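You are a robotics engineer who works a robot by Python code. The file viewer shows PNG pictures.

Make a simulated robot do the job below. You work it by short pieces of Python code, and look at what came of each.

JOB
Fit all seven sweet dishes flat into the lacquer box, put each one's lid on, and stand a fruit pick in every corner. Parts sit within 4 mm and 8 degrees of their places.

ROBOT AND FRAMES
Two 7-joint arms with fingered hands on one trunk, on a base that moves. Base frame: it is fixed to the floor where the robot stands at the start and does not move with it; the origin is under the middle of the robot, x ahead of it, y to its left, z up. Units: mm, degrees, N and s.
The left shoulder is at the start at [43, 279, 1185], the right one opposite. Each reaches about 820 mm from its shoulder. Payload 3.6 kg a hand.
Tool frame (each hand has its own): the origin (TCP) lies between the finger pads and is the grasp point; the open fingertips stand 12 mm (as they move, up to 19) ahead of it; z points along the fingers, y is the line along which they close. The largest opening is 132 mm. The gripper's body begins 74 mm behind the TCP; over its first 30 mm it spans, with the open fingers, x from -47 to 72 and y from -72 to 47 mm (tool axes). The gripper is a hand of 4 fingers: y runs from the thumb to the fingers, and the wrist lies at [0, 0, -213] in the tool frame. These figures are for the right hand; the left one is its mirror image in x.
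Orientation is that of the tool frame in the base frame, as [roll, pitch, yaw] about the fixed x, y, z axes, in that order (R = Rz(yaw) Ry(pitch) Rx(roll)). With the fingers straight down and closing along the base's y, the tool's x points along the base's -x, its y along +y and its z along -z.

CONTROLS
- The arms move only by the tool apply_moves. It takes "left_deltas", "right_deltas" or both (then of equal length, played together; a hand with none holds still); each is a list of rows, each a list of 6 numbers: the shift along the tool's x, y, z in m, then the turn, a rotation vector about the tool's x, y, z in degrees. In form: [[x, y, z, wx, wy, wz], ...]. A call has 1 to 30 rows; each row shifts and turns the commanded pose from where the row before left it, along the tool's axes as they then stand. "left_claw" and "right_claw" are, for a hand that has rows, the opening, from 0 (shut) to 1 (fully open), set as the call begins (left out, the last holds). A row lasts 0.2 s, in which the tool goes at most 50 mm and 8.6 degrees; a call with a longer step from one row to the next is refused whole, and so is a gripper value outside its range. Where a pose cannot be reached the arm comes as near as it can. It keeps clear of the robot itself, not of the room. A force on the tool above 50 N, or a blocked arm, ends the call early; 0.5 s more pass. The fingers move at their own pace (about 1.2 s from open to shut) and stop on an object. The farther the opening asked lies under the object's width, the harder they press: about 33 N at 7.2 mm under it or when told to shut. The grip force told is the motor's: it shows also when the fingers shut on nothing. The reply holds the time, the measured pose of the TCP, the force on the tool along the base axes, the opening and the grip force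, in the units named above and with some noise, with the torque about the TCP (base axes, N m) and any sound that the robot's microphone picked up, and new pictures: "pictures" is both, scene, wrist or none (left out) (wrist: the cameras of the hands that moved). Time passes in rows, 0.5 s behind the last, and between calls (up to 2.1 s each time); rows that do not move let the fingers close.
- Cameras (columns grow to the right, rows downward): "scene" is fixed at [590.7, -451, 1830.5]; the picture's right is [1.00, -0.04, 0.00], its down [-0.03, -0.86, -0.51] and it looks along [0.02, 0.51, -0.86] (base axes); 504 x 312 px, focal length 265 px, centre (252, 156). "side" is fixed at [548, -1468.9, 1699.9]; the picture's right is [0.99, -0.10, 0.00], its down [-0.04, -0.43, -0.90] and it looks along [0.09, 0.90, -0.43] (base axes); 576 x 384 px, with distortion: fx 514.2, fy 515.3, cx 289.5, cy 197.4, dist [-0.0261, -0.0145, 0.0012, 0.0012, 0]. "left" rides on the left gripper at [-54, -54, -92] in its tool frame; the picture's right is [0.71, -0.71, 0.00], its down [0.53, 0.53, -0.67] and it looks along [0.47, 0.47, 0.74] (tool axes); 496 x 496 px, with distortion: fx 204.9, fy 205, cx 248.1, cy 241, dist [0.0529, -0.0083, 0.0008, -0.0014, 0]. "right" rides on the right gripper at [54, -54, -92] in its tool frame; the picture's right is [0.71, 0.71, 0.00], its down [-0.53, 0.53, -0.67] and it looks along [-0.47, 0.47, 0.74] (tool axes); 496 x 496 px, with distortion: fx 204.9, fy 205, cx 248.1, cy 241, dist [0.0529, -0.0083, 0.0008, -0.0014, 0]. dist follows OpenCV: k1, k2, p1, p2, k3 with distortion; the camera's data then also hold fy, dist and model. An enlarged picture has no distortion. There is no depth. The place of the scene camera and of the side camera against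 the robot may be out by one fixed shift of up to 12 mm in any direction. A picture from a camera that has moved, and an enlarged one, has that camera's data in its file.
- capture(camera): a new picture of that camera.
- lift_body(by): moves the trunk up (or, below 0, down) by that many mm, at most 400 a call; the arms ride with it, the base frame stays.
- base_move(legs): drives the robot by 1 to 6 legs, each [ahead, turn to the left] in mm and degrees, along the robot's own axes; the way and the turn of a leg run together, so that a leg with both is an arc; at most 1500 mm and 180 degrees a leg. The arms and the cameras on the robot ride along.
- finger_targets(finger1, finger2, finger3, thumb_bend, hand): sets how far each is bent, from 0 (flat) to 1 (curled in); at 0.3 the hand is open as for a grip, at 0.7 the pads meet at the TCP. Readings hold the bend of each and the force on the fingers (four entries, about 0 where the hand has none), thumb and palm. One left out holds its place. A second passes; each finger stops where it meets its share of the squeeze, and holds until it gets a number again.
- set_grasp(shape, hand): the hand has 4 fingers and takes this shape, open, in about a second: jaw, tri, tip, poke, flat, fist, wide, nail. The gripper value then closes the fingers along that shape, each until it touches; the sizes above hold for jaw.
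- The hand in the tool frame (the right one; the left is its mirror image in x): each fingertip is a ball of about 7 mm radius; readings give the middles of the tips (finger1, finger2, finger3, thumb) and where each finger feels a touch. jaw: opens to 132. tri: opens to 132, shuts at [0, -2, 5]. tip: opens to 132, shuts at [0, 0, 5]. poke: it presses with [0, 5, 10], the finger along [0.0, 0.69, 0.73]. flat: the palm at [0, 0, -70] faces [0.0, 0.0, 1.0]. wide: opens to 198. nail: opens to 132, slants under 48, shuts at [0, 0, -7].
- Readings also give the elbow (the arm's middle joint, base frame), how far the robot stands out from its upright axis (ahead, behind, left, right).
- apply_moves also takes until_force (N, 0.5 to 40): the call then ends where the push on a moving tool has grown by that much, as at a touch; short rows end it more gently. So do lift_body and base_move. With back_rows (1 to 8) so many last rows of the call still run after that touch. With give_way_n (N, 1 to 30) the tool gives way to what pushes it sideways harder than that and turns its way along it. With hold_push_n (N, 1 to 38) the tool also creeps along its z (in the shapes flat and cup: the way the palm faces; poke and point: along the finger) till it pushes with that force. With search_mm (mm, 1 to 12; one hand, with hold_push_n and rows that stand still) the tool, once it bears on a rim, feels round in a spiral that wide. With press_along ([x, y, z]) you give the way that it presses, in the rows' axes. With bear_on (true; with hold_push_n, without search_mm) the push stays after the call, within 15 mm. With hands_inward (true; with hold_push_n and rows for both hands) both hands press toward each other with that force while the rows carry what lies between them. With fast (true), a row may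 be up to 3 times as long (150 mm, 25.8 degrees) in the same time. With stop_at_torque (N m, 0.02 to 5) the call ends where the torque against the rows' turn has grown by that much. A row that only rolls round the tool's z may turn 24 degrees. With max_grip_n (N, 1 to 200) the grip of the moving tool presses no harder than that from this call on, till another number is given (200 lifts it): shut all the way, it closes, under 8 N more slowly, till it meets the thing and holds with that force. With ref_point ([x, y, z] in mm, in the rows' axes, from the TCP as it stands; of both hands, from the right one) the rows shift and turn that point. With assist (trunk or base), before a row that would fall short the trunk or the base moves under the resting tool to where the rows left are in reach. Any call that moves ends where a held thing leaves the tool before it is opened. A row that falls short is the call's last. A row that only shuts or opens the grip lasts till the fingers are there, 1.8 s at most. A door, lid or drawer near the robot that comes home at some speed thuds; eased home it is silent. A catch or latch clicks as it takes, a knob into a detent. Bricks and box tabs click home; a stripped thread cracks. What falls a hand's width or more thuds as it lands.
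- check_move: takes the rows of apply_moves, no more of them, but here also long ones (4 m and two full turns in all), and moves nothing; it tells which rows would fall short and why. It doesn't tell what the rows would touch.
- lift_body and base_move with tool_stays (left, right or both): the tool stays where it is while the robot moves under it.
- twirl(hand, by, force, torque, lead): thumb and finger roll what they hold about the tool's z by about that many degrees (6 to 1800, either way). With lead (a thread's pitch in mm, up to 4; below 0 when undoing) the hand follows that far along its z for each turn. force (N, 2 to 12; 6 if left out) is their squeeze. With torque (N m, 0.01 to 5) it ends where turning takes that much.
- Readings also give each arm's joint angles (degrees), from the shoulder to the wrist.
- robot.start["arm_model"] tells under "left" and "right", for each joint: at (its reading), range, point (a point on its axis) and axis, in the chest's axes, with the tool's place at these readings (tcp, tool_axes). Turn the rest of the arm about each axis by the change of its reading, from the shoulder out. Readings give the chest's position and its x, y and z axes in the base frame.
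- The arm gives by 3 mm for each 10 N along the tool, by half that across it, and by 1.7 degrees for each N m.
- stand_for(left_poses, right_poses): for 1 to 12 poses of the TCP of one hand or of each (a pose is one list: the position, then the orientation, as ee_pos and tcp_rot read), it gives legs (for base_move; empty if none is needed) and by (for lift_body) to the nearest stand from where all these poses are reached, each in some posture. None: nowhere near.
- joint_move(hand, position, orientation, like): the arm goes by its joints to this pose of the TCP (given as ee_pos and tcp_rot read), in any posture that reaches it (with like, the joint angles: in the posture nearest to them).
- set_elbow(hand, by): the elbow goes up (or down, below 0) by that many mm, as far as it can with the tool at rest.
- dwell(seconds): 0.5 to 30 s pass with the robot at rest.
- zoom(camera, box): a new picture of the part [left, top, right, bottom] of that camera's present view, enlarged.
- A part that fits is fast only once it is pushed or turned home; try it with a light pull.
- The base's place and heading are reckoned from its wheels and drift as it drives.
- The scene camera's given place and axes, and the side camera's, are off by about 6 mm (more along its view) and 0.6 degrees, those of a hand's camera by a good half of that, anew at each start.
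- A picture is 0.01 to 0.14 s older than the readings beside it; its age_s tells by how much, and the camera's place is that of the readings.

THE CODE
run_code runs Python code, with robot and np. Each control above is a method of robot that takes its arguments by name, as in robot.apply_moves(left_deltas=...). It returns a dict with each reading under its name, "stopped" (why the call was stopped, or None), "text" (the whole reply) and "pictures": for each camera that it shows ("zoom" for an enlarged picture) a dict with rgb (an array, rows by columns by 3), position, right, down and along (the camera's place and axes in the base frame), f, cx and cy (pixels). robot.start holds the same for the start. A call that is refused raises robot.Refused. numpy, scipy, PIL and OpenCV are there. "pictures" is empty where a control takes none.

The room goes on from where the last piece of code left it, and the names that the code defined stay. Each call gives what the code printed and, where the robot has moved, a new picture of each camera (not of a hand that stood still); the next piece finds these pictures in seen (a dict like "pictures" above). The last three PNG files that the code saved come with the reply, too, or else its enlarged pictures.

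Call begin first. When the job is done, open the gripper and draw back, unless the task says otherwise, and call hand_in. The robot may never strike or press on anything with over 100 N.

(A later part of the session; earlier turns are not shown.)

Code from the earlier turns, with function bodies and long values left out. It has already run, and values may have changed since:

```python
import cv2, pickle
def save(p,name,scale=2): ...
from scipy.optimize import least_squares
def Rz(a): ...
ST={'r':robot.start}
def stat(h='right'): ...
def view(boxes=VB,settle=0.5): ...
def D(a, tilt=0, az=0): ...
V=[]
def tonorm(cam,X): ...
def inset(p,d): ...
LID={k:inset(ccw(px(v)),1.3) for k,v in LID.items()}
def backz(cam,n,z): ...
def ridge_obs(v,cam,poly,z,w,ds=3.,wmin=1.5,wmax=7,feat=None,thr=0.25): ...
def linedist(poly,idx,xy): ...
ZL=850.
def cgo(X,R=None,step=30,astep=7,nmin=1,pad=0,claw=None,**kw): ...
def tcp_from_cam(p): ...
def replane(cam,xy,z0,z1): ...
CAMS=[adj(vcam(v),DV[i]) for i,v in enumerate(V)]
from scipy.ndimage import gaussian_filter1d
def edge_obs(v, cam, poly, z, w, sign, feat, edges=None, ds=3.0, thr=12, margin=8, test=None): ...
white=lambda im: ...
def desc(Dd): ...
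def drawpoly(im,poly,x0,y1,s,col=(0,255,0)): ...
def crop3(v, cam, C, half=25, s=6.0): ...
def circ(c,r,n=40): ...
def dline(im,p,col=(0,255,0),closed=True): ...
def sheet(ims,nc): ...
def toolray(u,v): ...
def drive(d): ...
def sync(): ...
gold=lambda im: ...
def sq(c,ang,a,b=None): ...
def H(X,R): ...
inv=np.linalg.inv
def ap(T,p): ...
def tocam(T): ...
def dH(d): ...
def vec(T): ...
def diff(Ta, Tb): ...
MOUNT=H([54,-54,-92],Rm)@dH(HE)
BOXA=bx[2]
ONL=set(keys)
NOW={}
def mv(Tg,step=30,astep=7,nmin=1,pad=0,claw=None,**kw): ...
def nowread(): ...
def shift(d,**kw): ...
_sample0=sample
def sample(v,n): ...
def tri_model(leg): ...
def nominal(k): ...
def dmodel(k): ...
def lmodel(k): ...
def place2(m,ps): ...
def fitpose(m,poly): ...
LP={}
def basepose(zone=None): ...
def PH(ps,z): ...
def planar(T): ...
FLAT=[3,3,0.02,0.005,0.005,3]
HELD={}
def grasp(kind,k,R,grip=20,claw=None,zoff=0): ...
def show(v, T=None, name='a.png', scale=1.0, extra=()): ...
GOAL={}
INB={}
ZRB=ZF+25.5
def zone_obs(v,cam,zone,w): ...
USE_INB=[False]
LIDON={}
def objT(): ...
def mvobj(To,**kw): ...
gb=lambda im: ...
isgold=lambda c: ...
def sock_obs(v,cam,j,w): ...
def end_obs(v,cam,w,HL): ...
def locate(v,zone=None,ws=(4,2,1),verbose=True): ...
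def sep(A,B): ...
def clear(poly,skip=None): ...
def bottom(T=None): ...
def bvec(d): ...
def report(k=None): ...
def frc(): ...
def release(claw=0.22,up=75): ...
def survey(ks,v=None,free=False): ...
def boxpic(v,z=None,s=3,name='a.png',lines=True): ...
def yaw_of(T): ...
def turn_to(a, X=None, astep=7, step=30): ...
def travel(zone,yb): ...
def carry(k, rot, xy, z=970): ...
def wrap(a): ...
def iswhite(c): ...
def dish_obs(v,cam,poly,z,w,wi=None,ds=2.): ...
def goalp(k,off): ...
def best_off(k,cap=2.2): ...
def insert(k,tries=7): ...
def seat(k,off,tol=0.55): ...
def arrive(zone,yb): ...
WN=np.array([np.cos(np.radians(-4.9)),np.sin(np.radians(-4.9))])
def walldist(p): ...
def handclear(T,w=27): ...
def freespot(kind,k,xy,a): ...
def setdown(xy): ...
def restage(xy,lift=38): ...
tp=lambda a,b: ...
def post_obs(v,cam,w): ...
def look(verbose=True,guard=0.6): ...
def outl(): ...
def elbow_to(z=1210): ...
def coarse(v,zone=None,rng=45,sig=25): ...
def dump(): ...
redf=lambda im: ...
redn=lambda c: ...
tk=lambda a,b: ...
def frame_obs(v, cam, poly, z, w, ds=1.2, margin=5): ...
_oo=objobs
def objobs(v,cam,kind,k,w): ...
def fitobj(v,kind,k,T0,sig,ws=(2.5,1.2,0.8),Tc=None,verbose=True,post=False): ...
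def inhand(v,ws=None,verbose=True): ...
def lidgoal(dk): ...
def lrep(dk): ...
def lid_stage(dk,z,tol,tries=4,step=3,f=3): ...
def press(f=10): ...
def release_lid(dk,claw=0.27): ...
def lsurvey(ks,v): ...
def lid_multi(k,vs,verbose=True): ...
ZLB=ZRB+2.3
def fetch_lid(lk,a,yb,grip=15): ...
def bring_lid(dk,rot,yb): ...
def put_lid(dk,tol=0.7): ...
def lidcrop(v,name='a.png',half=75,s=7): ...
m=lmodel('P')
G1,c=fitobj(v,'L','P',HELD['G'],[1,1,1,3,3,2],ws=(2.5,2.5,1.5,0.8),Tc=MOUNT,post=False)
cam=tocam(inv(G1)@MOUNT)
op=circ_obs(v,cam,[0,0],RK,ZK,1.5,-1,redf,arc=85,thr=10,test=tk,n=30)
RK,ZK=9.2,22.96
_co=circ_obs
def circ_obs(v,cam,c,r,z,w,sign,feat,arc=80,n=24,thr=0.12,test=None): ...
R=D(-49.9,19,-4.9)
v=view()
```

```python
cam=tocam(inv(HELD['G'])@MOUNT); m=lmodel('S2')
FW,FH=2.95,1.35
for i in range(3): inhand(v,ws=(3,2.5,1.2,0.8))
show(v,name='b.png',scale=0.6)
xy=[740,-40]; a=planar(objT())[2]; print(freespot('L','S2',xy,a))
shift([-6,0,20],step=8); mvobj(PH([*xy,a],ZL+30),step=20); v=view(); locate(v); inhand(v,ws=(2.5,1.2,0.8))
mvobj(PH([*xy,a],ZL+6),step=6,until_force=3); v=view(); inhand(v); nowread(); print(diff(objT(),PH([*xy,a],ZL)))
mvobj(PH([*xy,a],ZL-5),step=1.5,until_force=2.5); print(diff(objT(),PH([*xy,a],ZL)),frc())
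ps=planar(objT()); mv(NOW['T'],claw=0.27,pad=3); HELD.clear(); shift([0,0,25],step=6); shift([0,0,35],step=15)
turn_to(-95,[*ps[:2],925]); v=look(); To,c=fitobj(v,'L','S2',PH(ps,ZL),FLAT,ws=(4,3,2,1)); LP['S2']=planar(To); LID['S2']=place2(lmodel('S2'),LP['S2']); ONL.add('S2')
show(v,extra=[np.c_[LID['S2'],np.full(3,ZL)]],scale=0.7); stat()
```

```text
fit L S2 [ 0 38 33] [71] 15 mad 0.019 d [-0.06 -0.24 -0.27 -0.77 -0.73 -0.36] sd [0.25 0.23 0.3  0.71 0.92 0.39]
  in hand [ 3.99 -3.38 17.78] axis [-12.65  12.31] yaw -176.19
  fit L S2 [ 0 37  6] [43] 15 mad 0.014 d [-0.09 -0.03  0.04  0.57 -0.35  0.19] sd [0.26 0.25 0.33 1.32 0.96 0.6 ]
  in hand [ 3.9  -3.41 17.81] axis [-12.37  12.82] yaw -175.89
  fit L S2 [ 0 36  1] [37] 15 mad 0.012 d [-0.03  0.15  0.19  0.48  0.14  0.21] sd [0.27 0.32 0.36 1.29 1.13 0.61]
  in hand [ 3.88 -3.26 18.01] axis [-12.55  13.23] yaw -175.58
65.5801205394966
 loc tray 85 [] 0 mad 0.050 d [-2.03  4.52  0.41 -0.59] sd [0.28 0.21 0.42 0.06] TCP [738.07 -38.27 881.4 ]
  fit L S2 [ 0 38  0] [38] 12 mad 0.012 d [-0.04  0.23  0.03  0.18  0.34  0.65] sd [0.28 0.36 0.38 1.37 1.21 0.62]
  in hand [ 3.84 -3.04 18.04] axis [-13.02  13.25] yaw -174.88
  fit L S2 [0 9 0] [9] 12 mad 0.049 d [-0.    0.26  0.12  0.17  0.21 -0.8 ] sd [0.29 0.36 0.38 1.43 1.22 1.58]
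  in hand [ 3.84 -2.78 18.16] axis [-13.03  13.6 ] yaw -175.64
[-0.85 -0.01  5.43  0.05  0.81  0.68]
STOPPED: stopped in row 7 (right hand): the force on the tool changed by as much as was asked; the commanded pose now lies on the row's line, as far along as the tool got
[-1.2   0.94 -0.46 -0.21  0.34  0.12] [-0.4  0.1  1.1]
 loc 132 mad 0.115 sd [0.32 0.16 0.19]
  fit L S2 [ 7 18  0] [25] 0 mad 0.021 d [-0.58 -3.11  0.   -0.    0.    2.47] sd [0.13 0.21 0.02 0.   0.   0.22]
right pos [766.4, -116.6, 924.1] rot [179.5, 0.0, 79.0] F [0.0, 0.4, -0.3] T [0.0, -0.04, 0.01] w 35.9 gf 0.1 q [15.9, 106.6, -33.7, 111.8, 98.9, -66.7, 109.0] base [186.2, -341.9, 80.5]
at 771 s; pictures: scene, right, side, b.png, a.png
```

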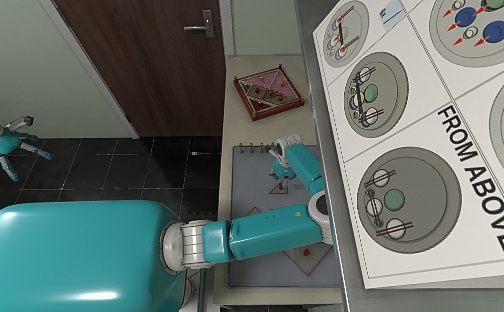

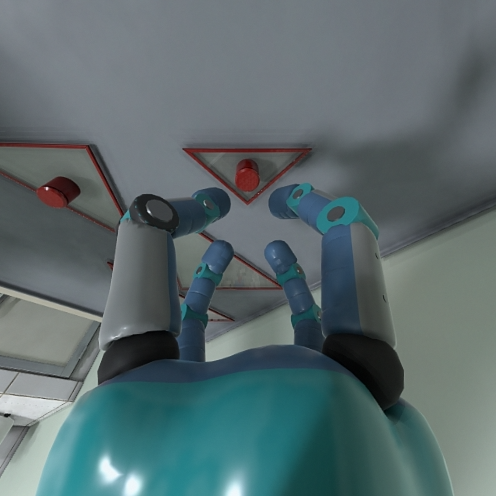

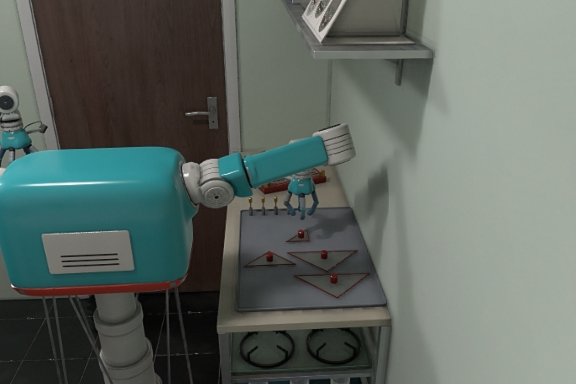

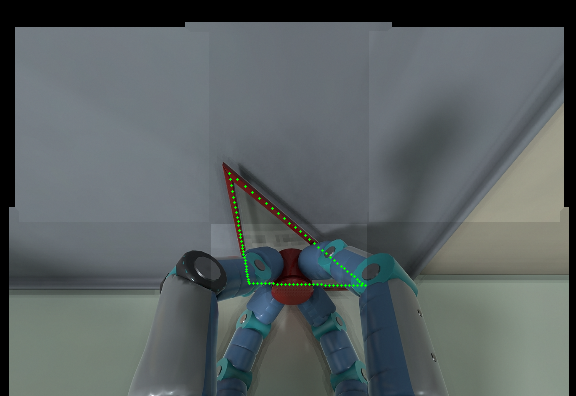

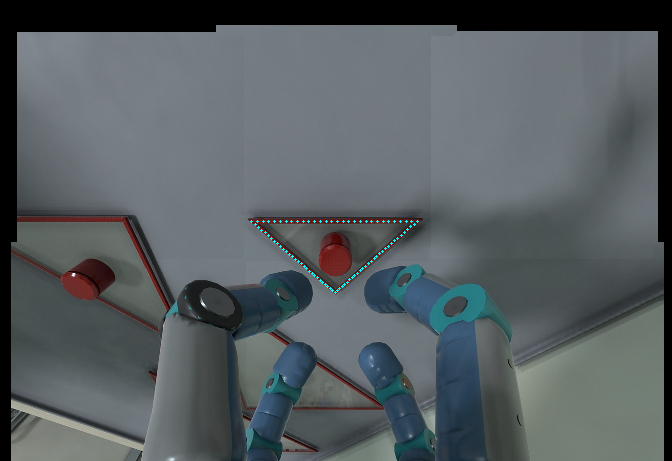

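```python
To=PH(LP['S2'],ZL); cam=tocam(inv(To)@v['Tc']); m=lmodel('S2'); t=np.arange(-5,5.01,0.4)
for e in range(3):
    a=m[e];b=m[(e+1)%3];L=np.linalg.norm(b-a);u=(b-a)/L;nn=np.array([u[1],-u[0]]); tn=(cam[0][:2]-a)@nn/cam[0][2]
    G=np.c_[a+L*0.4*u+t[:,None]*nn,np.zeros(len(t))]; im,ok=_sample0(v,tonorm(cam,G)); print(e,round(tn,2),round(FW+FH*abs(tn),2),np.round(redf(im)).astype(int),'\n  ',np.round(redn(im)*100).astype(int))
o=ridge_obs(v,cam,m,0,1.5); print(len(o),[(e,np.round(np.median(o[o[:,0]==e,3]),2)) for e in set(o[:,0])])
```

```text
0 -0.44 3.54 [-2 -2 -1 -1 -2 -3 -2  2  9 20 34 48 55 56 55 51 36 14 -1 -6 -6 -7 -8 -8 -7 -8] 
   [-2 -2 -2 -1 -2 -3 -2  2 14 35 54 60 74 73 70 65 45 15 -1 -6 -6 -6 -7 -7 -7 -7]
1 0.34 3.41 [-1 -2 -2 -2 -2 -3 -2 -1  7 33 57 64 65 67 64 53 31 12  1 -4 -5 -5 -5 -6 -7 -6] 
   [ -1  -2  -2  -2  -2  -3  -2  -1   7  46  95 100 100 103  98  82  51  17   1  -5  -5  -5  -5  -6  -7  -6]
2 -0.45 3.55 [-1 -1 -2 -2 -2 -1  3 11 26 49 64 69 70 65 50 22  0 -8 -9 -9 -8 -8 -8 -9 -9 -9] 
   [ -1  -1  -3  -3  -3  -1   4  19  44  81  92 101 102  97  77  21   0  -7  -8  -8  -7  -7  -7  -8  -8  -8]
68 [(np.float64(0.0), np.float64(2.89)), (np.float64(1.0), np.float64(2.83)), (np.float64(2.0), np.float64(2.55))]
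at 771 s; pictures: none, as the robot has not moved
```

```python
FW,FH=2.6,1.5
def frame_obs(v,cam,poly,z,w,ds=1.2,margin=5):
    obs=[];t=np.arange(-w-3.5,w+3.51,0.1); nm=v.get('nomask'); v['nomask']=True
    for i in range(len(poly)):
        a=poly[i];b=poly[(i+1)%len(poly)];L=np.linalg.norm(b-a);e=(b-a)/L;nn=np.array([e[1],-e[0]])
        we=FW+FH*abs((cam[0][:2]-a)@nn)/abs(cam[0][2]-z)
        s=np.arange(margin,L-margin,ds)
        G=a+s[:,None,None]*e+t[None,:,None]*nn; G=np.concatenate([G,np.full(G.shape[:2]+(1,),z)],-1)
        im,ok=sample(v,tonorm(cam,G)); f=gaussian_filter1d(redn(im),1,axis=1)
        for j in range(len(s)):
            if not ok[j].all(): continue
            g=f[j];k=np.argmax(np.where(np.abs(t)<=w,g,-9))
            if g[k]<0.4: continue
            gr=gaussian_filter1d(redf(im[j])*0.3/max(redf(im[j])[k],10)+0.7*g/g[k],2,order=1)*10
            ml=(t>-we/2-w)&(t<-we/2+w);mr=(t>we/2-w)&(t<we/2+w)
            l=np.argmax(np.where(ml,gr,-9));r_=np.argmax(np.where(mr,-gr,-9))
            if gr[l]<0.35 or -gr[r_]<0.35 or l<1 or r_>len(t)-2: continue
            def sub(k):
                d=gr[k-1]-2*gr[k]+gr[k+1];return t[k]+(np.clip(0.05*(gr[k-1]-gr[k+1])/d,-.1,.1) if d!=0 else 0)
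            tl,tr=sub(l),sub(r_)
            if not -0.85<tr-tl-we<0.95: continue
            obs.append((i,*tonorm(cam,np.r_[a+s[j]*e+nn*(tl+tr)/2,z]),tr-tl-we))
    v['nomask']=nm
    return np.array(obs).reshape(-1,4)
To,c=fitobj(v,'L','S2',PH(LP['S2'],ZL),FLAT); LP['S2']=planar(To); LID['S2']=place2(lmodel('S2'),LP['S2']); print(LP['S2'])
r=grasp('L','S2',D(-95),grip=15)
shift([0,0,12],step=4); v=view(); inhand(v); inhand(v); lidcrop(v,'b.png',60,6)
v=bring_lid('S2',wrap(INB['S2'][2]-LP['S2'][2]),160)
```

```text
fit L S2 [50 80 50] [182] 0 mad 0.079 d [ 0.26  0.34 -0.01  0.    0.   -0.06] sd [0.05 0.04 0.02 0.   0.   0.06]
[738.48 -41.84 -49.88]
 loc tray 145 [] 0 mad 0.121 d [-0.09 -0.28 -0.55 -0.05] sd [0.17 0.15 0.19 0.04] TCP [737.59 -41.15 871.46]
  fit L S2 [ 1 65  0] [80] 0 mad 0.026 d [-0.05  0.1   0.   -0.   -0.   -0.11] sd [0.32 0.28 0.02 0.   0.   0.08]
 loc tray 131 [] 0 mad 0.099 d [-0.08 -0.93  0.11  0.16] sd [0.14 0.12 0.16 0.03] TCP [738.61 -42.3  850.11]
  fit L S2 [ 9 34  0] [47] 0 mad 0.018 d [-0.91 -0.79 -0.    0.    0.   -0.01] sd [0.12 0.14 0.02 0.   0.   0.14]
  centring error [-1.09 -0.23  0.16 -0.41  0.03  0.06]
right pos [764.7, -118.3, 849.5] rot [-179.8, 0.2, 78.8] F [0.1, 0.6, -0.3] T [0.0, -0.02, 0.0] w 16.5 gf 15.3 q [13.8, 96.7, -37.7, 108.4, 88.8, -63.8, 111.3] base [186.2, -341.9, 80.5]
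  fingers [13.7, 12.9, 14.0, 0.1, 13.5, 0.0] [[14.1, 0.3, 4.9], [0.5, 15.6, 3.9], [-14.1, -0.1, 5.1], [0.2, -13.0, 4.6]]
  fit L S2 [ 0 76  0] [79] 11 mad 0.020 d [-0.16  0.73 -0.03  0.63 -0.22  1.45] sd [0.26 0.37 0.49 1.26 1.31 0.66]
  in hand [-0.16  0.73 18.97] axis [0.21 0.64] yaw 136.45
  fit L S2 [ 1 76  6] [85] 11 mad 0.022 d [ 0.1   0.57  0.51 -0.64  0.25 -0.35] sd [0.16 0.15 0.35 1.05 0.94 0.31]
  in hand [-0.06  1.31 19.48] axis [-0.04 -0.  ] yaw 136.11
  fit L S2 [11 78  7] [101] 10 mad 0.018 d [ 0.15  0.39  0.08 -0.99 -0.24 -0.64] sd [0.15 0.14 0.21 0.35 0.61 0.26]
  in hand [ 0.09  1.7  19.56] axis [ 0.2  -0.99] yaw 135.47
right pos [738.0, -80.5, 985.1] rot [-179.5, 0.1, 144.4] F [0.1, 0.1, -0.6] T [0.03, 0.02, -0.03] w 16.2 gf 15.3 q [25.4, 100.1, -26.0, 110.7, 99.4, -84.2, 49.2] base [186.2, -341.9, 80.5]
 drove 490 turn -1.2
 coarse (853.4966400247647, -0.5, 4, -7)
 loc box 317 [] 0 mad 0.032 d [ 0.57  0.71 -1.65 -0.17] sd [0.17 0.15 0.05 0.02] TCP [757.12 462.51 985.72]
 base [226.49 156.36  85.06] gap 57 dh -0.0
  fit L S2 [ 8 77  6] [95] 11 mad 0.023 d [-0.1   0.08  0.03 -0.04  0.05  0.2 ] sd [0.1  0.1  0.14 0.23 0.27 0.16]
  in hand [-0.01  1.77 19.59] axis [ 0.15 -1.04] yaw 135.67
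 loc 372 mad 0.046 sd [0.06 0.1  0.08]
  fit L S2 [ 3 73  0] [78] 10 mad 0.023 d [-0.02 -0.    0.04  0.1  -0.02  0.05] sd [0.12 0.12 0.15 0.26 0.29 0.17]
  in hand [-0.1   1.82 19.65] axis [ 0.19 -0.81] yaw 135.59
  lid off [-1.    0.58 44.49] tilt [0.02 0.4 ] yaw 0.17 edge err 1.23 z [44.26 44.72 44.49] [ 3 73  0]
right pos [724.0, 448.2, 917.5] rot [-179.1, -0.5, 145.9] F [0.6, -0.4, -0.2] T [0.01, 0.03, -0.02] w 16.7 gf 15.1 q [38.3, 75.0, -36.5, 114.0, 82.5, -92.7, 66.3] base [272.8, 134.9, 79.1]
at 792 s; pictures: scene, right, left, side, b.png, a.png
```

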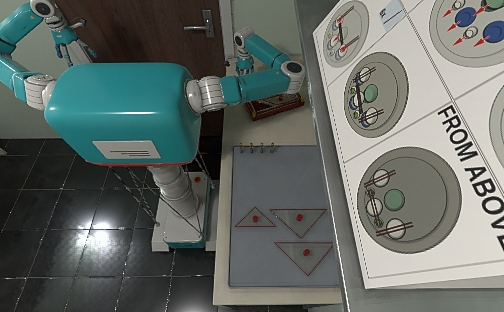

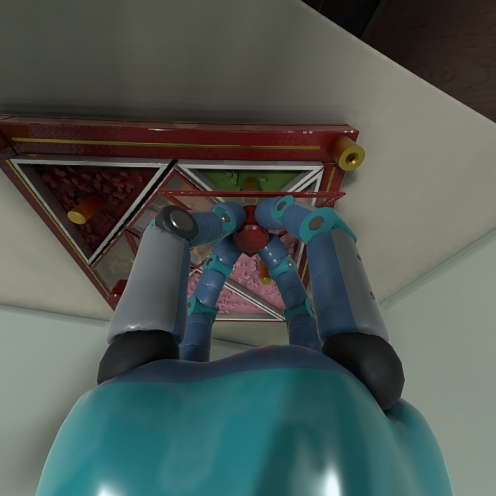

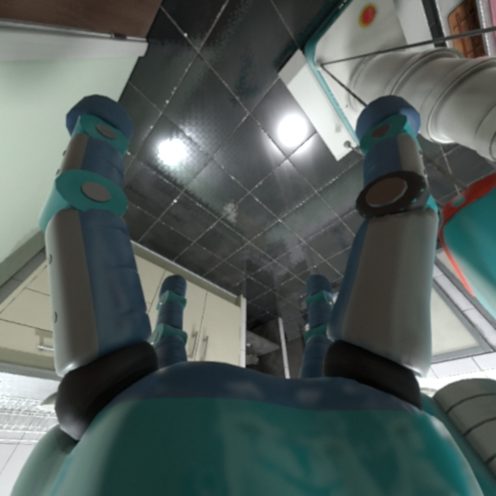

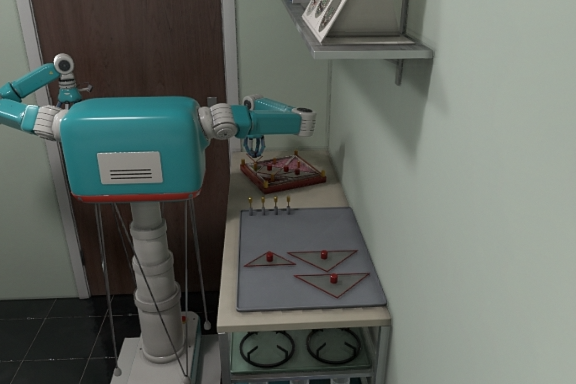

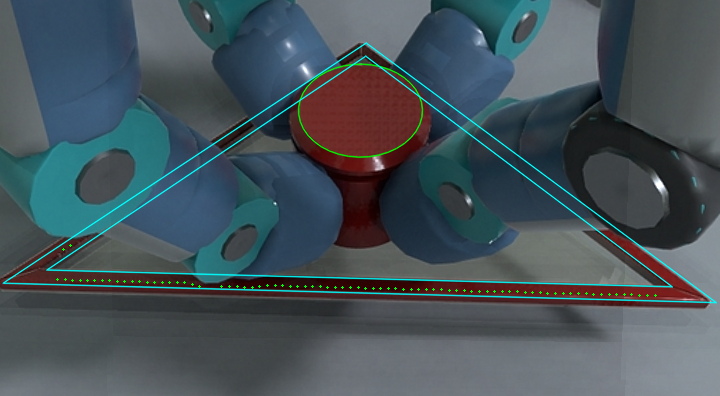

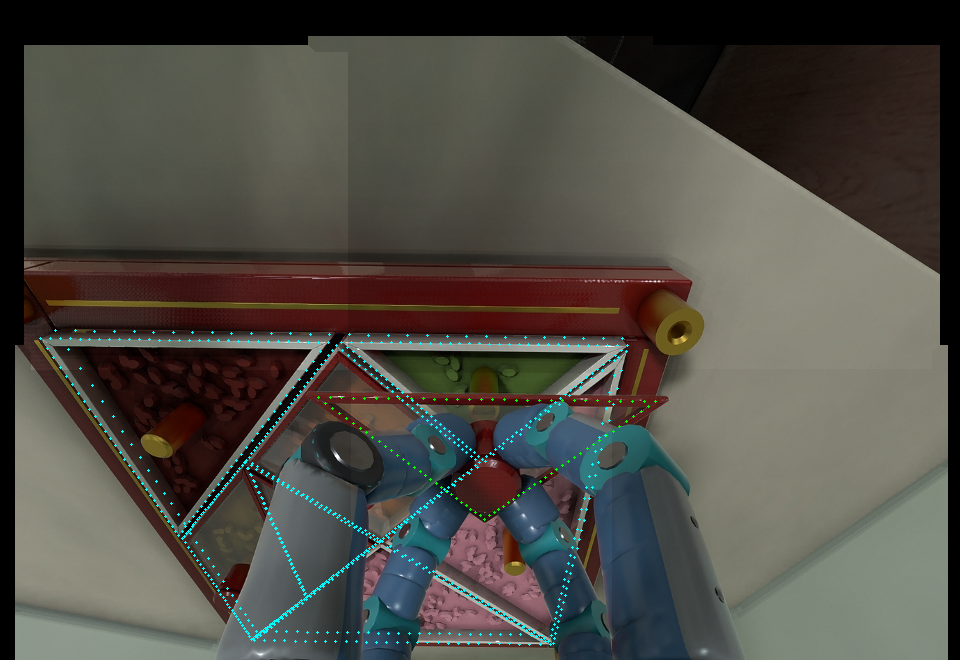

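```python
lidcrop(v,'b.png',62,6)
_press=press
def press(f=10): return _press(min(f,7))
if put_lid('S2'):
    v1=look(); turn_to(20,[690,520,950]); v2=look(); lid_multi('S2',[v1,v2]); lid_multi('Q',[v1,v2]); boxpic(v2,s=2,lines=False)
```

```text
lid off [ 0.63  0.35 28.71] tilt [-0.05 -0.13] yaw -0.05 edge err 0.75 z [28.78 28.6  28.74] [ 4 74  0]
    F [-0.33  0.11 -0.11]
  lid off [ 0.93 -1.29  9.17] tilt [ 0.14 -0.07] yaw 0.13 edge err 1.55 z [9.24 9.25 9.03] [ 7 73  2]
    F [0.46 0.14 0.27]
  lid off [-0.1   0.56  8.51] tilt [0.11 0.01] yaw -0.27 edge err 0.67 z [8.52 8.6  8.4 ] [ 9 74  3]
    F [ 0.77  0.16 -0.27]
STOPPED: stopped in row 11 (right hand): the force on the tool changed by as much as was asked; the commanded pose now lies on the row's line, as far along as the tool got
  lid off [-0.36  1.06  1.06] tilt [ 0.1  -0.04] yaw -0.30 edge err 1.09 z [1.1  1.11 0.96] [ 8 74  0]
    F [ 0.13 -0.38  2.14]
["right joints allow a turn about the tool's z of: [110.0, -240.0]"] [ 0.46 -1.16  6.09] [-0.1  0.  -0.4]
  lid off [-0.31  1.13  0.89] tilt [0.3  0.02] yaw -0.19 edge err 1.01 z [0.93 1.14 0.6 ] [ 8 74  0]
 loc 426 mad 0.050 sd [0.07 0.11 0.09]
 loc 368 mad 0.052 sd [0.13 0.12 0.09]
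  lid S2 [172, 168] vs dish [-0.51  1.05 -0.39] z 2.41 corner z [2.82 1.83 2.58] inset -0.10 sd z 0.10
  lid Q [107, 227] vs dish [ 0.67  1.11 -0.09] z 2.29 corner z [2.22 2.69 2.37 1.9 ] inset 0.02 sd z 0.21
at 812 s; pictures: scene, right, side, b.png, a.png
```

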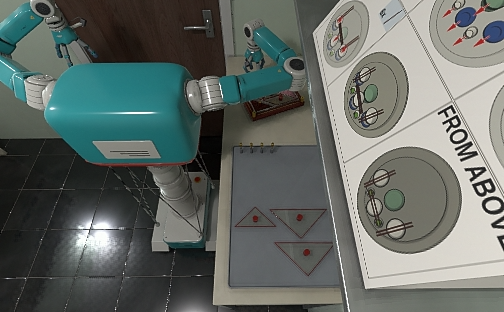

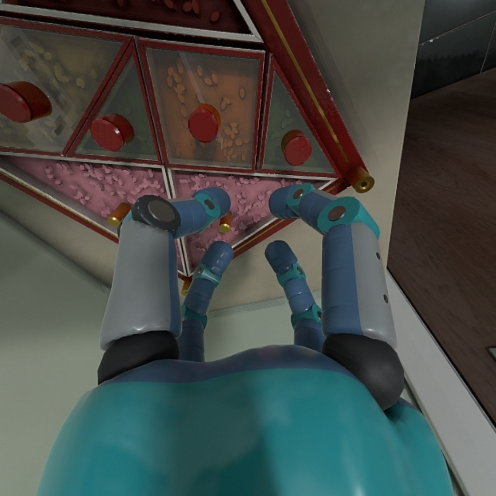

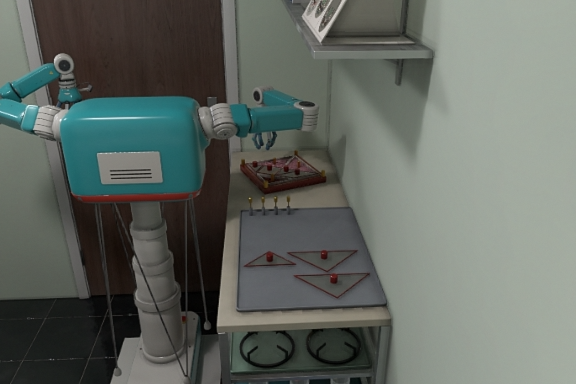

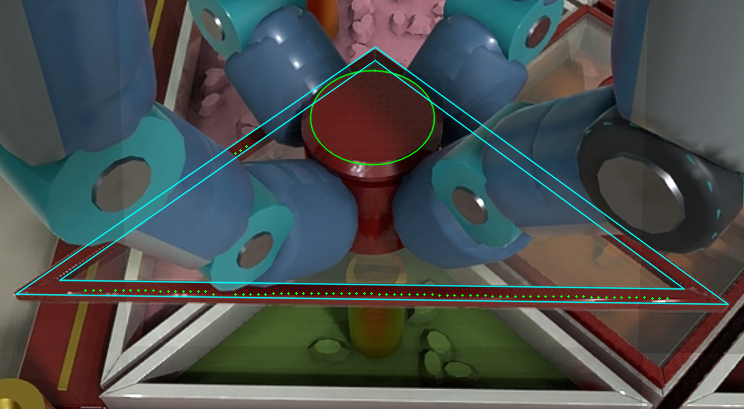

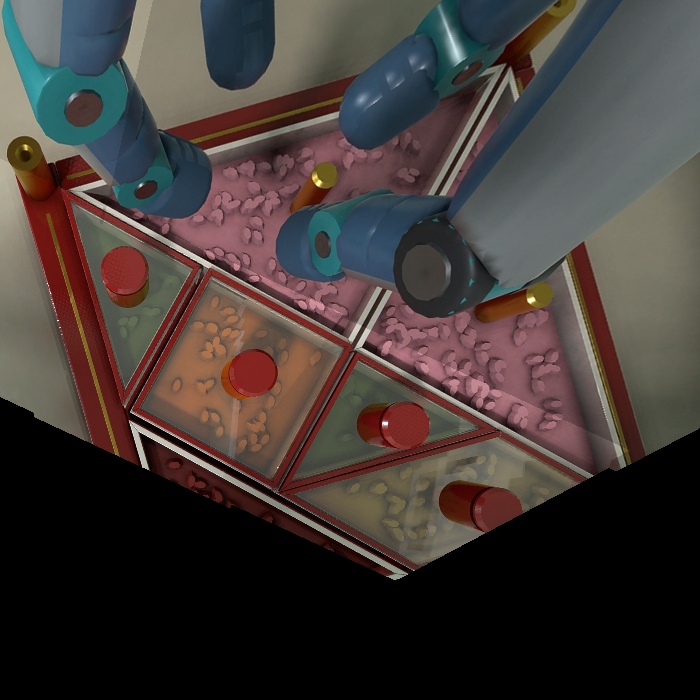

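```python
def nomlid(dk):
    g=GOAL[dk].copy()
    if dk[0] in 'LMS': g[:2]+=0.43*np.array([np.cos(np.radians(g[2])),np.sin(np.radians(g[2]))])
    return g
def offnom(dk,ps):
    g=nomlid(dk); return np.r_[(Rz(-BOXA)@np.r_[ps[:2]-g[:2],0])[:2],(ps[2]-g[2]+45)%90-45]
for k in LIDON: print(k,offnom(k,LIDON[k]))
def nudge(dk,a,path,tol=0.6):
    R=D(a); ps=LIDON[dk].copy()
    TT=lambda z:H([ps[0],ps[1],z+5],R)
    turn_to(a,[ps[0],ps[1],930]); look(False); mv(TT(ZLB+32),step=10,claw=0.27); look(False)
    mv(TT(ZLB+14),step=6,until_force=4); v=look(False); e=diff(TT(ZLB+14),v['T']); print(' centring',e)
    if np.abs(e[:3]).max()>0.9: mv(TT(ZLB+14)); v=look(False)
    mv(NOW['T'],claw=0,max_grip_n=10,pad=4)
    HELD.update(kind='L',k=dk,G=inv(NOW['T'])@PH(ps,ZLB)); HELD['G'][:2,3]*=0.3
    v=view(); locate(v,verbose=False)
    for i in range(2): HELD['G'],c=fitobj(v,'L',dk,HELD['G'],[1,1,0.2,0.2,0.2,1],ws=(1.6,1,0.8),Tc=MOUNT,post=True,verbose=False)
    print(' held at',offnom(dk,planar(objT())),c)
    for j,o in enumerate(path):
        for i in range(1 if j<len(path)-1 else 4):
            cur=offnom(dk,planar(objT())); d=np.array(o)-cur[:2]
            if np.linalg.norm(d)<tol: break
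            shift([*bvec(d*0.9)[:2],ZLB+0.2-objT()[2,3],0,0,-cur[2]*0.5],step=1); v=look(False); print('  now',offnom(dk,planar(objT())),'z %.1f'%(objT()[2,3]-ZRB),frc(),HELD['cnt'])
    release_lid(dk)
nudge('S2',-29,[(0.0,-0.5),(-0.3,0.7)])
nudge('Q',-29,[(-0.6,-0.6),(0.0,0.0)])
v1=look(); turn_to(20,[690,520,950]); v2=look()
for k in ('S2','Q','S1'): lid_multi(k,[v1,v2]); print(k,offnom(k,LIDON[k]))
boxpic(v2,s=2,lines=False)
```

```text
S1 [ 1.78  0.28 -0.18]
Q [1.46 1.65 0.18]
P [ 0.39  0.79 -0.52]
S2 [-1.39  2.73 -0.33]
 centring [-0.06 -0.32  0.58 -0.15  0.04  0.06]
 held at [-0.65  1.94 -0.1 ] [ 9 80  0]
  now [-0.27  0.52 -0.22] z 2.2 [-0.24  0.41 -0.1 ] [ 8 80  0]
 centring [-0.58  0.03  0.11 -0.03 -0.02  0.08]
 held at [2.09 1.45 0.25] [50  0  4 52]
  now [-0.24  0.73  0.11] z 2.5 [ 0.51  0.08 -0.05] [31  0  6 53]
  now [ 0.5  -0.04  0.17] z 2.7 [-0.27  0.77 -0.16] [50  0  6 53]
 loc 410 mad 0.040 sd [0.06 0.12 0.04]
 loc 375 mad 0.053 sd [0.13 0.12 0.09]
  lid S2 [104, 124] vs dish [ 0.74 -0.02 -0.22] z 2.01 corner z [2.06 2.02 1.96] inset -0.12 sd z 0.28
S2 [-0.49  1.35 -0.16]
  lid Q [128, 201] vs dish [ 0.28 -0.74 -0.12] z 2.07 corner z [2.92 1.21 1.22 2.93] inset -0.23 sd z 0.26
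Q [ 0.56 -0.02  0.15]
  lid S1 [41, 160] vs dish [0.72 0.37 0.07] z 1.94 corner z [1.64 1.62 2.56] inset -0.06 sd z 0.43
S1 [ 1.55 -0.25 -0.16]
at 842 s; pictures: scene, side, a.png
```

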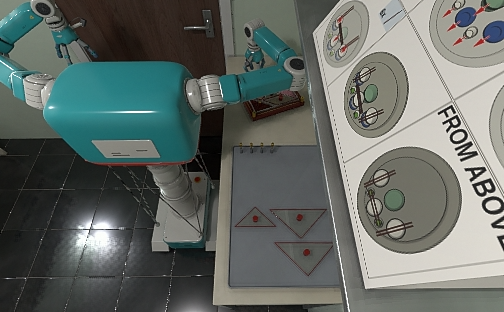

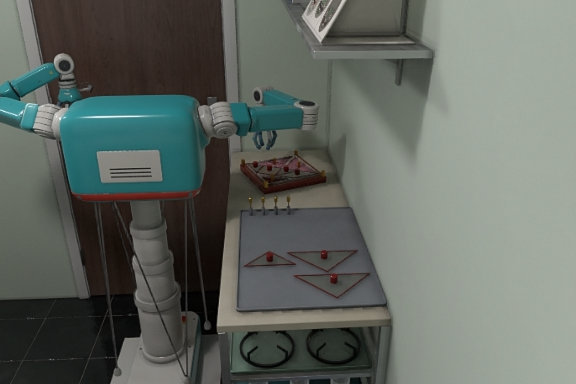

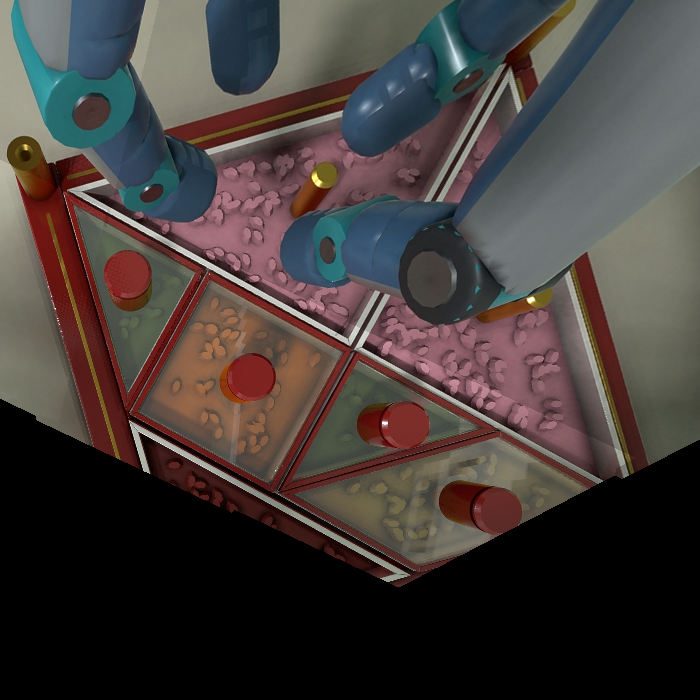

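```python
USE_INB[0]=False; survey([k for k in INB if k not in LIDON],v2); USE_INB[0]=True
v=fetch_lid('L1',-141,-650,grip=20); lidcrop(v,'b.png',125,4)
v=bring_lid('L2',wrap(INB['L2'][2]-LP['L1'][2]),160)
```

```text
L1 [89 82 63] off [ 0.69 -0.07  0.04] rot [-0.   -0.    0.02] {'w0': 1.76, 'w1': 0.11, 'w2': 1.88, 'L2': 2.19, 'P': 1.49, 'S1': 1.16, 'Q': 2.24}
   L2 [68 61 98] off [0.43 0.87 0.05] rot [ 0.   -0.   -0.04] {'w1': 1.36, 'w2': -0.1, 'w3': 2.28, 'L1': 2.13, 'S2': 1.73, 'S1': 2.35, 'Q': 1.11}
   M [ 3 94 13] off [-0.76 -0.91  0.  ] rot [-0.   -0.    0.05] {'w0': 0.1, 'w3': 0.22, 'P': 2.48, 'S2': 3.85, 'S1': 3.71, 'Q': 3.06}
 elbow 1174.2 -> [863.7, 163.3, 1211.9]
 drove -809 turn 0.4
 coarse (607.4990841379738, -0.5, 3, -10)
 loc tray 205 [] 0 mad 0.040 d [-0.31  0.48  0.12 -0.  ] sd [0.26 0.22 0.19 0.02] TCP [ 641.45 -317.73 1001.96]
 base [ 162.55 -658.88   86.33] gap 51 dh 1.2
 loc 111 mad 0.083 sd [0.25 0.22 0.19]
right pos [788.3, -394.0, 923.2] rot [179.9, -0.1, 32.4] F [-0.5, -0.5, 0.0] T [0.0, 0.01, -0.01] w 34.5 gf 0.0 q [32.8, 90.7, -41.8, 84.0, 94.2, -78.7, 139.4] base [125.6, -673.7, 79.6]
  lid moved [ 0.06 -0.03  0.04] [ 53 146  11]
 loc tray 93 [] 0 mad 0.053 d [-0.63 -0.25  0.32 -0.03] sd [0.18 0.15 0.16 0.04] TCP [ 788.2  -303.36  872.32]
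  fit L L1 [  0 131   0] [131] 0 mad 0.030 d [-0.   -0.04  0.   -0.   -0.    0.05] sd [2.99 0.29 0.02 0.   0.   0.04]
 loc tray 100 [] 0 mad 0.060 d [ 0.3   1.06 -1.61  0.04] sd [0.16 0.11 0.12 0.04] TCP [ 789.69 -305.02  849.91]
  fit L L1 [  0 140   0] [140] 0 mad 0.076 d [ 0.    0.01  0.   -0.   -0.    0.01] sd [2.99 0.29 0.02 0.   0.   0.03]
  centring error [-0.82  0.7   0.36 -0.27  0.2  -0.16]
right pos [788.5, -395.0, 850.4] rot [-179.9, -0.2, 32.4] F [-0.5, -0.9, 0.6] T [0.01, 0.02, 0.04] w 13.3 gf 19.9 q [28.8, 84.3, -44.0, 80.2, 89.7, -71.7, 138.6] base [125.6, -673.7, 79.6]
  fingers [18.2, 20.0, 18.7, 0.1, 19.7, 0.0] [[14.5, -0.1, 3.7], [-0.2, 14.3, 5.3], [-13.8, 0.0, 4.4], [-0.2, -12.5, 4.9]]
  fit L L1 [ 53 150  31] [236] 4 mad 0.045 d [-0.86  1.54 -0.47 -0.1   1.16 -1.43] sd [0.22 0.2  0.07 0.19 0.11 0.09]
  in hand [-1.16  0.5  18.16] axis [-0.84 -0.18] yaw 133.20
[-0.51  0.07 -0.25] [ 0.38 -1.78 12.47  0.67 -0.9   1.46]
  fit L L1 [ 69 177   0] [246] 5 mad 0.012 d [ 0.14 -0.04  0.16 -0.22  0.25 -0.03] sd [0.27 0.37 0.43 0.27 0.14 0.11]
  in hand [-0.96  0.52 18.32] axis [-1.05 -0.34] yaw 133.19
right pos [678.9, -414.3, 984.5] rot [-179.7, 0.9, 53.7] F [0.5, -0.5, -1.0] T [0.02, 0.0, 0.0] w 13.4 gf 19.3 q [35.6, 101.7, -39.1, 110.4, 100.8, -80.9, 138.1] base [125.6, -673.7, 79.6]
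 drove 822 turn -0.9
 coarse (543.6842990961989, -1.0, 8, -13)
 loc box 273 [] 0 mad 0.055 d [-0.23  0.44 -0.21 -0.17] sd [0.17 0.16 0.06 0.02] TCP [747.38 477.7  984.59]
 base [222.24 161.55  85.6 ] gap 62 dh 0.5
  fit L L1 [ 57 135   0] [193] 4 mad 0.045 d [ 0.25  0.1  -0.13 -0.68 -0.49  0.9 ] sd [0.14 0.16 0.17 0.15 0.1  0.07]
  in hand [-0.71  0.62 18.19] axis [-0.56 -1.03] yaw 134.09
 loc 298 mad 0.063 sd [0.24 0.08 0.05]
  fit L L1 [ 18 158   2] [180] 5 mad 0.014 d [ 0.01  0.01 -0.    0.01 -0.    0.  ] sd [0.12 0.13 0.15 0.15 0.1  0.07]
  in hand [-0.61  0.65 18.18] axis [-0.6  -1.04] yaw 134.07
  lid off [ 0.4   0.54 43.62] tilt [ 0.17 -0.16] yaw -0.12 edge err 0.89 z [43.47 44.09 43.31] [ 18 158   2]
right pos [824.7, 469.5, 915.7] rot [-179.0, 0.4, 53.2] F [0.3, 0.1, -0.3] T [-0.02, 0.04, 0.02] w 14.1 gf 19.8 q [42.5, 80.3, -44.1, 94.3, 87.1, -84.8, 138.1] base [270.1, 135.4, 78.8]
at 877 s; pictures: scene, right, left, side, b.png, a.png
```

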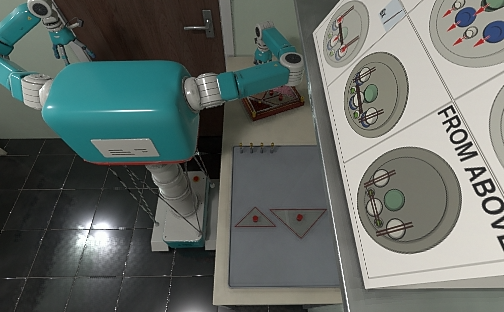

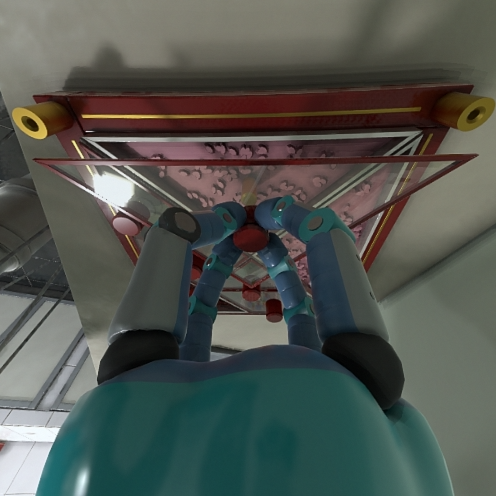

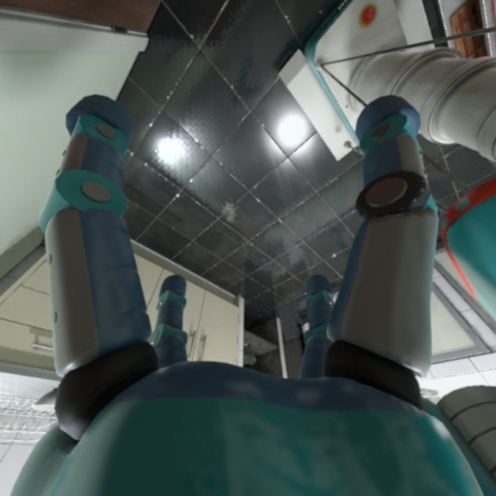

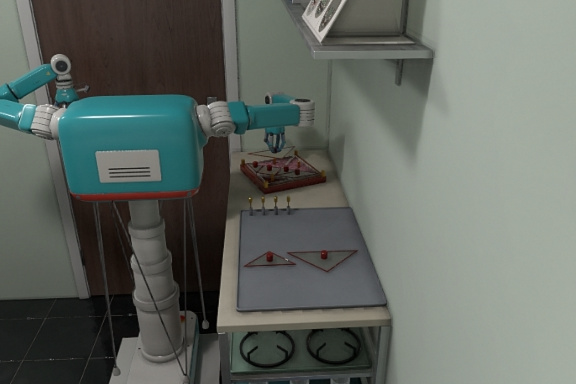

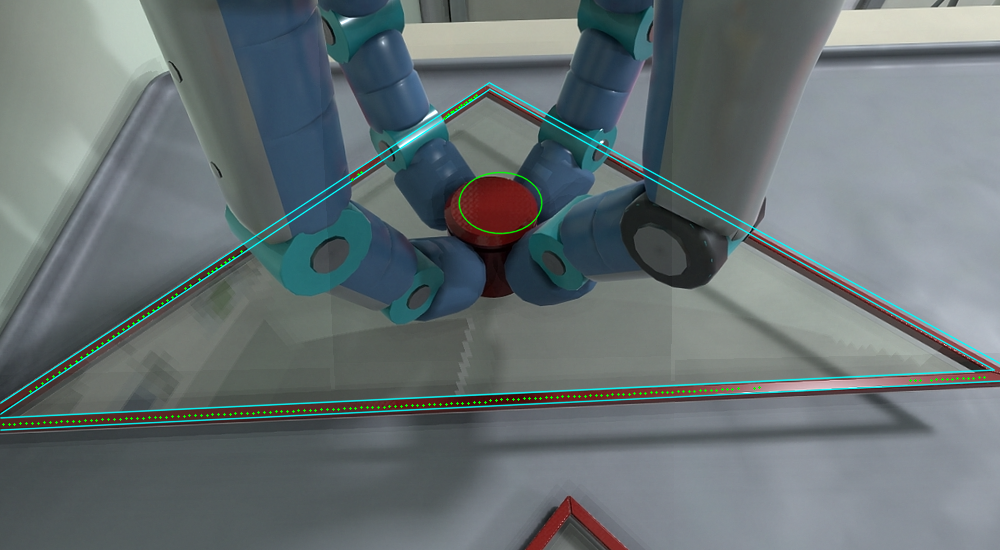

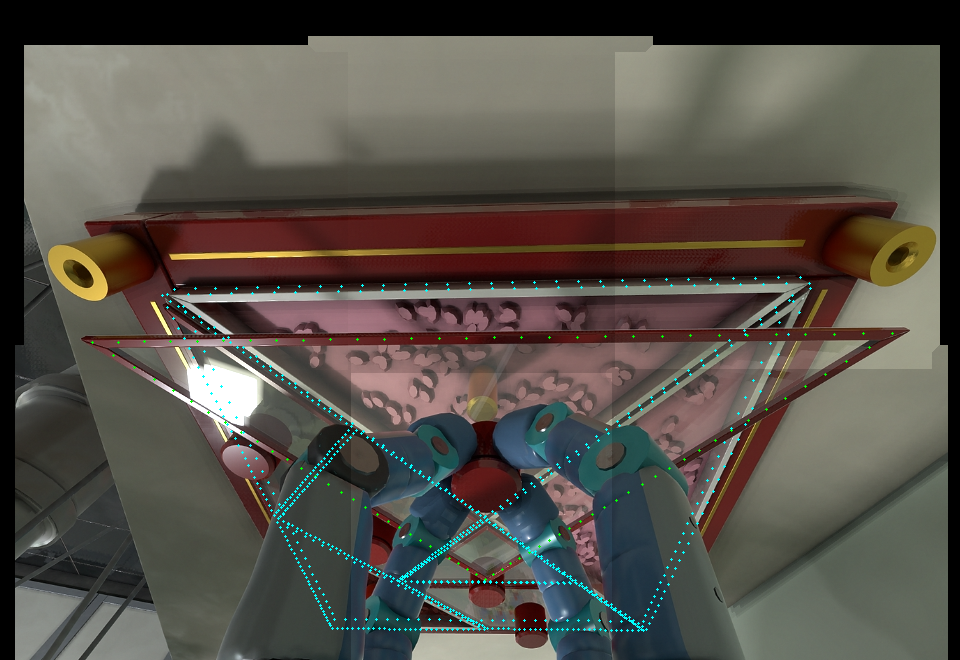

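```python
lidcrop(v,'a.png',125,5)
cam=tocam(inv(HELD['G'])@MOUNT); m=lmodel('L1'); t=np.arange(-6,6.01,0.5)
for e,ss in ((0,[20,110,135]),(2,[20,45,135])):
    a=m[e];b=m[(e+1)%3];L=np.linalg.norm(b-a);u=(b-a)/L;nn=np.array([u[1],-u[0]]); tn=(cam[0][:2]-a)@nn/cam[0][2]
    for s_ in ss:
        G=np.c_[a+s_*u+t[:,None]*nn,np.zeros(len(t))]; im,ok=_sample0(v,tonorm(cam,G)); print(e,s_,round(tn,2),np.round(redn(im)*100).astype(int))
```

```text
0 20 -0.95 [ 3  3  2  2  2  1  2  8 24 28 29 36 53 61 70 67 64 23  6  1  1  0  0  1  1]
0 110 -0.95 [18 18 17 17 18 20 20 18 26 24 23 24 49 46 46 45 42 14 11 10 11 10  9  3  1]
0 135 -0.95 [24 25 25 24 21 31 30 25 25 24 23 26 55 50 47 47 44 11  5  6  6  5  6  6  6]
2 20 -0.99 [ 9  8  9 17 12  8 15 15 15 16 33  6  2  3  3  8  7  5  5  4  6  5  5  5  4]
2 45 -0.99 [ 5  6  8  9 10 15 20 18 20 20 25  6  4  4  5 15 22 30 37 45 44 45 46 19  7]
2 135 -0.99 [-2 -2 -2 -1  4 12 16 17 21 55 74 89 90 76 28  5 -2 -3 -2 -3 -4 -5 -5 -6 -7]
at 877 s; pictures: a.png
```

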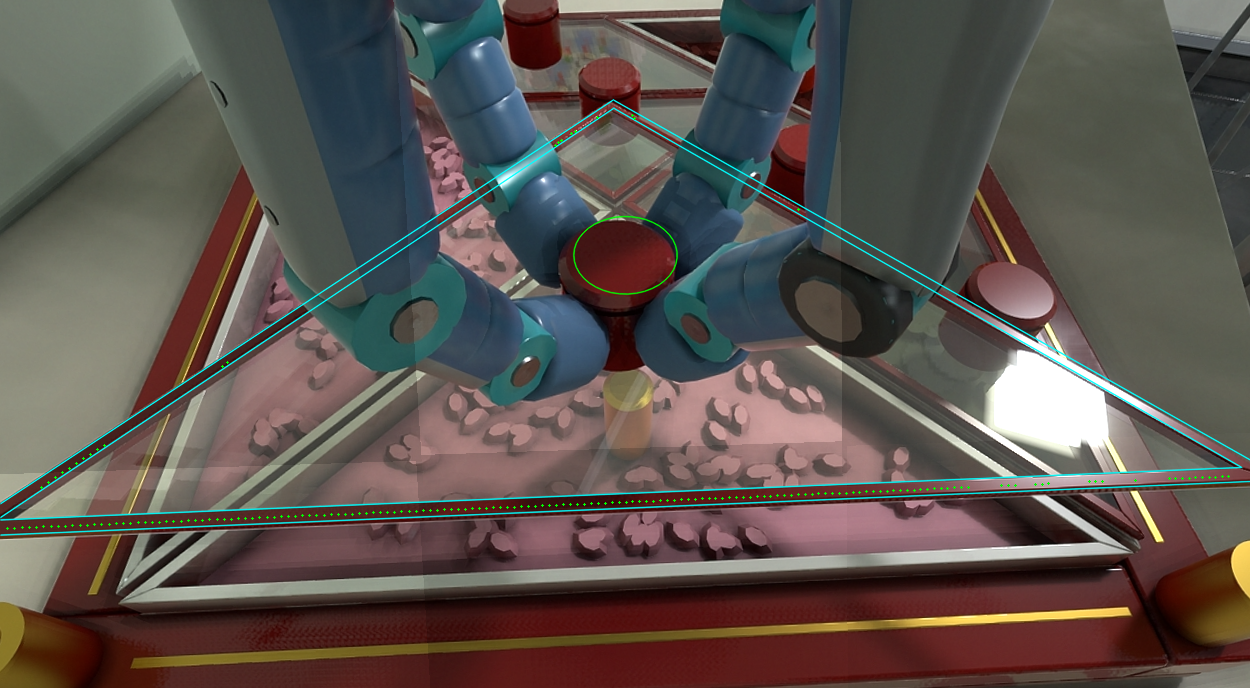

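```python
rn100=lambda im:100*redn(im)
def sil_obs(v,cam,m,z,w,hw,ds=1.5):
    n=len(m); side=linedist(m,np.arange(n),np.tile(cam[0][:2],(n,1))); nm=v.get('nomask'); v['nomask']=True
    oo=edge_obs(v,cam,inset(m,-hw[0]),z,w,-1,rn100,[i for i in range(n) if side[i]<0],test=lambda a,b:redn(a)>0.35 and redn(b)<redn(a)-0.25,ds=ds,thr=20,margin=5)
    oi=edge_obs(v,cam,inset(m,hw[1]),z,w,+1,rn100,[i for i in range(n) if side[i]>0],test=lambda a,b:redn(b)>0.35 and redn(a)<redn(b)-0.25,ds=ds,thr=20,margin=3)
    v['nomask']=nm; return oo,oi
P0={'L2':[787.67,-176.2,-94.9],'M':[619.81,-164.61,85.12],'P':[674.86,-43.67,-139.88],'Q':[601.75,28.45,-4.77]}
x=np.array([0.9,1.25,1.25])
for w in (1.2,0.7):
    OS=[(i,k,sil_obs(v_,CAMS[i],place2(lmodel(k),P0[k]),ZL+x[0],w,x[1:],ds=4)) for i,v_ in enumerate(V) for k in P0]
    f=lambda x:np.concatenate([linedist(place2(lmodel(k),P0[k]),o[:,0].astype(int),backz(CAMS[i],o[:,1:3],ZL+x[0]))-off for i,k,oo in OS for o,off in zip(oo,(x[1],-x[2])) if len(o)])
    s=least_squares(f,x,loss='cauchy',f_scale=0.15); x=s.x; print(x,len(s.fun),np.median(np.abs(s.fun)))
ZT=x[0];HW=x[1:].copy()
def objobs(v,cam,kind,k,w):
    if kind=='D': return _oo(v,cam,kind,k,w)
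    m=lmodel(k); oo,oi=sil_obs(v,cam,m,ZT,w,HW); return [o for o in [(m,-HW[0],oo,ZT),(m,HW[1],oi,ZT)] if len(o[2])]
for i in range(3):
    HELD['G'],c=fitobj(v,'L','L1',HELD['G'],[1,1,1,1.5,1.5,2],ws=(2.2,1.5,0.8),Tc=MOUNT,post=True); print(HELD['G'][:3,3],np.degrees(HELD['G'][:2,2]),planar(HELD['G'])[2])
def lidcrop(v,name='a.png',half=75,s=7):
    cam=tocam(inv(HELD['G'])@MOUNT); m=lmodel(HELD['k']); o=np.concatenate(sil_obs(v,cam,m,ZT,0.6,HW))
    im,pr=crop3(dict(v,nomask=True),cam,[0,0,5],half,s); dline(im,pr(circ([0,0,ZK],RK)))
    for d_ in (-HW[0],HW[1]): dline(im,pr(np.c_[inset(m,d_),np.full(len(m),ZT)]),(0,255,255))
    for q in pr(backz(cam,o[:,1:3],ZT)): cv2.circle(im,(int(q[0]),int(q[1])),2,(0,255,0),-1)
    n=im.shape[0]; save(im[int(n*0.25):int(n*0.8)],name,1)
lidcrop(v,'a.png',125,5); lrep('L2')
```

```text
[0.37 1.12 1.22] 3374 0.07479606358429047
[0.36 1.12 1.23] 3388 0.0748349316426089
  fit L L1 [ 39 105  17] [57, 105] 0 mad 0.013 d [ 0.92  1.04 -0.26  0.53 -0.17  0.18] sd [0.16 0.13 0.1  0.16 0.13 0.1 ]
[ 0.3   1.68 17.92] [-0.43 -0.51] 134.23993365003568
  fit L L1 [ 40 105  18] [58, 105] 0 mad 0.012 d [ 0.05  0.04 -0.01  0.05 -0.04  0.03] sd [0.16 0.13 0.1  0.16 0.13 0.1 ]
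[ 0.36  1.73 17.91] [-0.38 -0.47] 134.27090790311985
  fit L L1 [ 40 105  18] [58, 105] 0 mad 0.012 d [ 0.  0. -0.  0. -0.  0.] sd [0.16 0.13 0.1  0.16 0.13 0.1 ]
[ 0.36  1.73 17.91] [-0.38 -0.46] 134.27283580726768
  lid off [ 1.83  0.84 43.87] tilt [0.27 0.45] yaw -0.33 edge err 2.23 z [43.38 43.42 44.82] [ 18 158   2]
at 877 s; pictures: a.png
```

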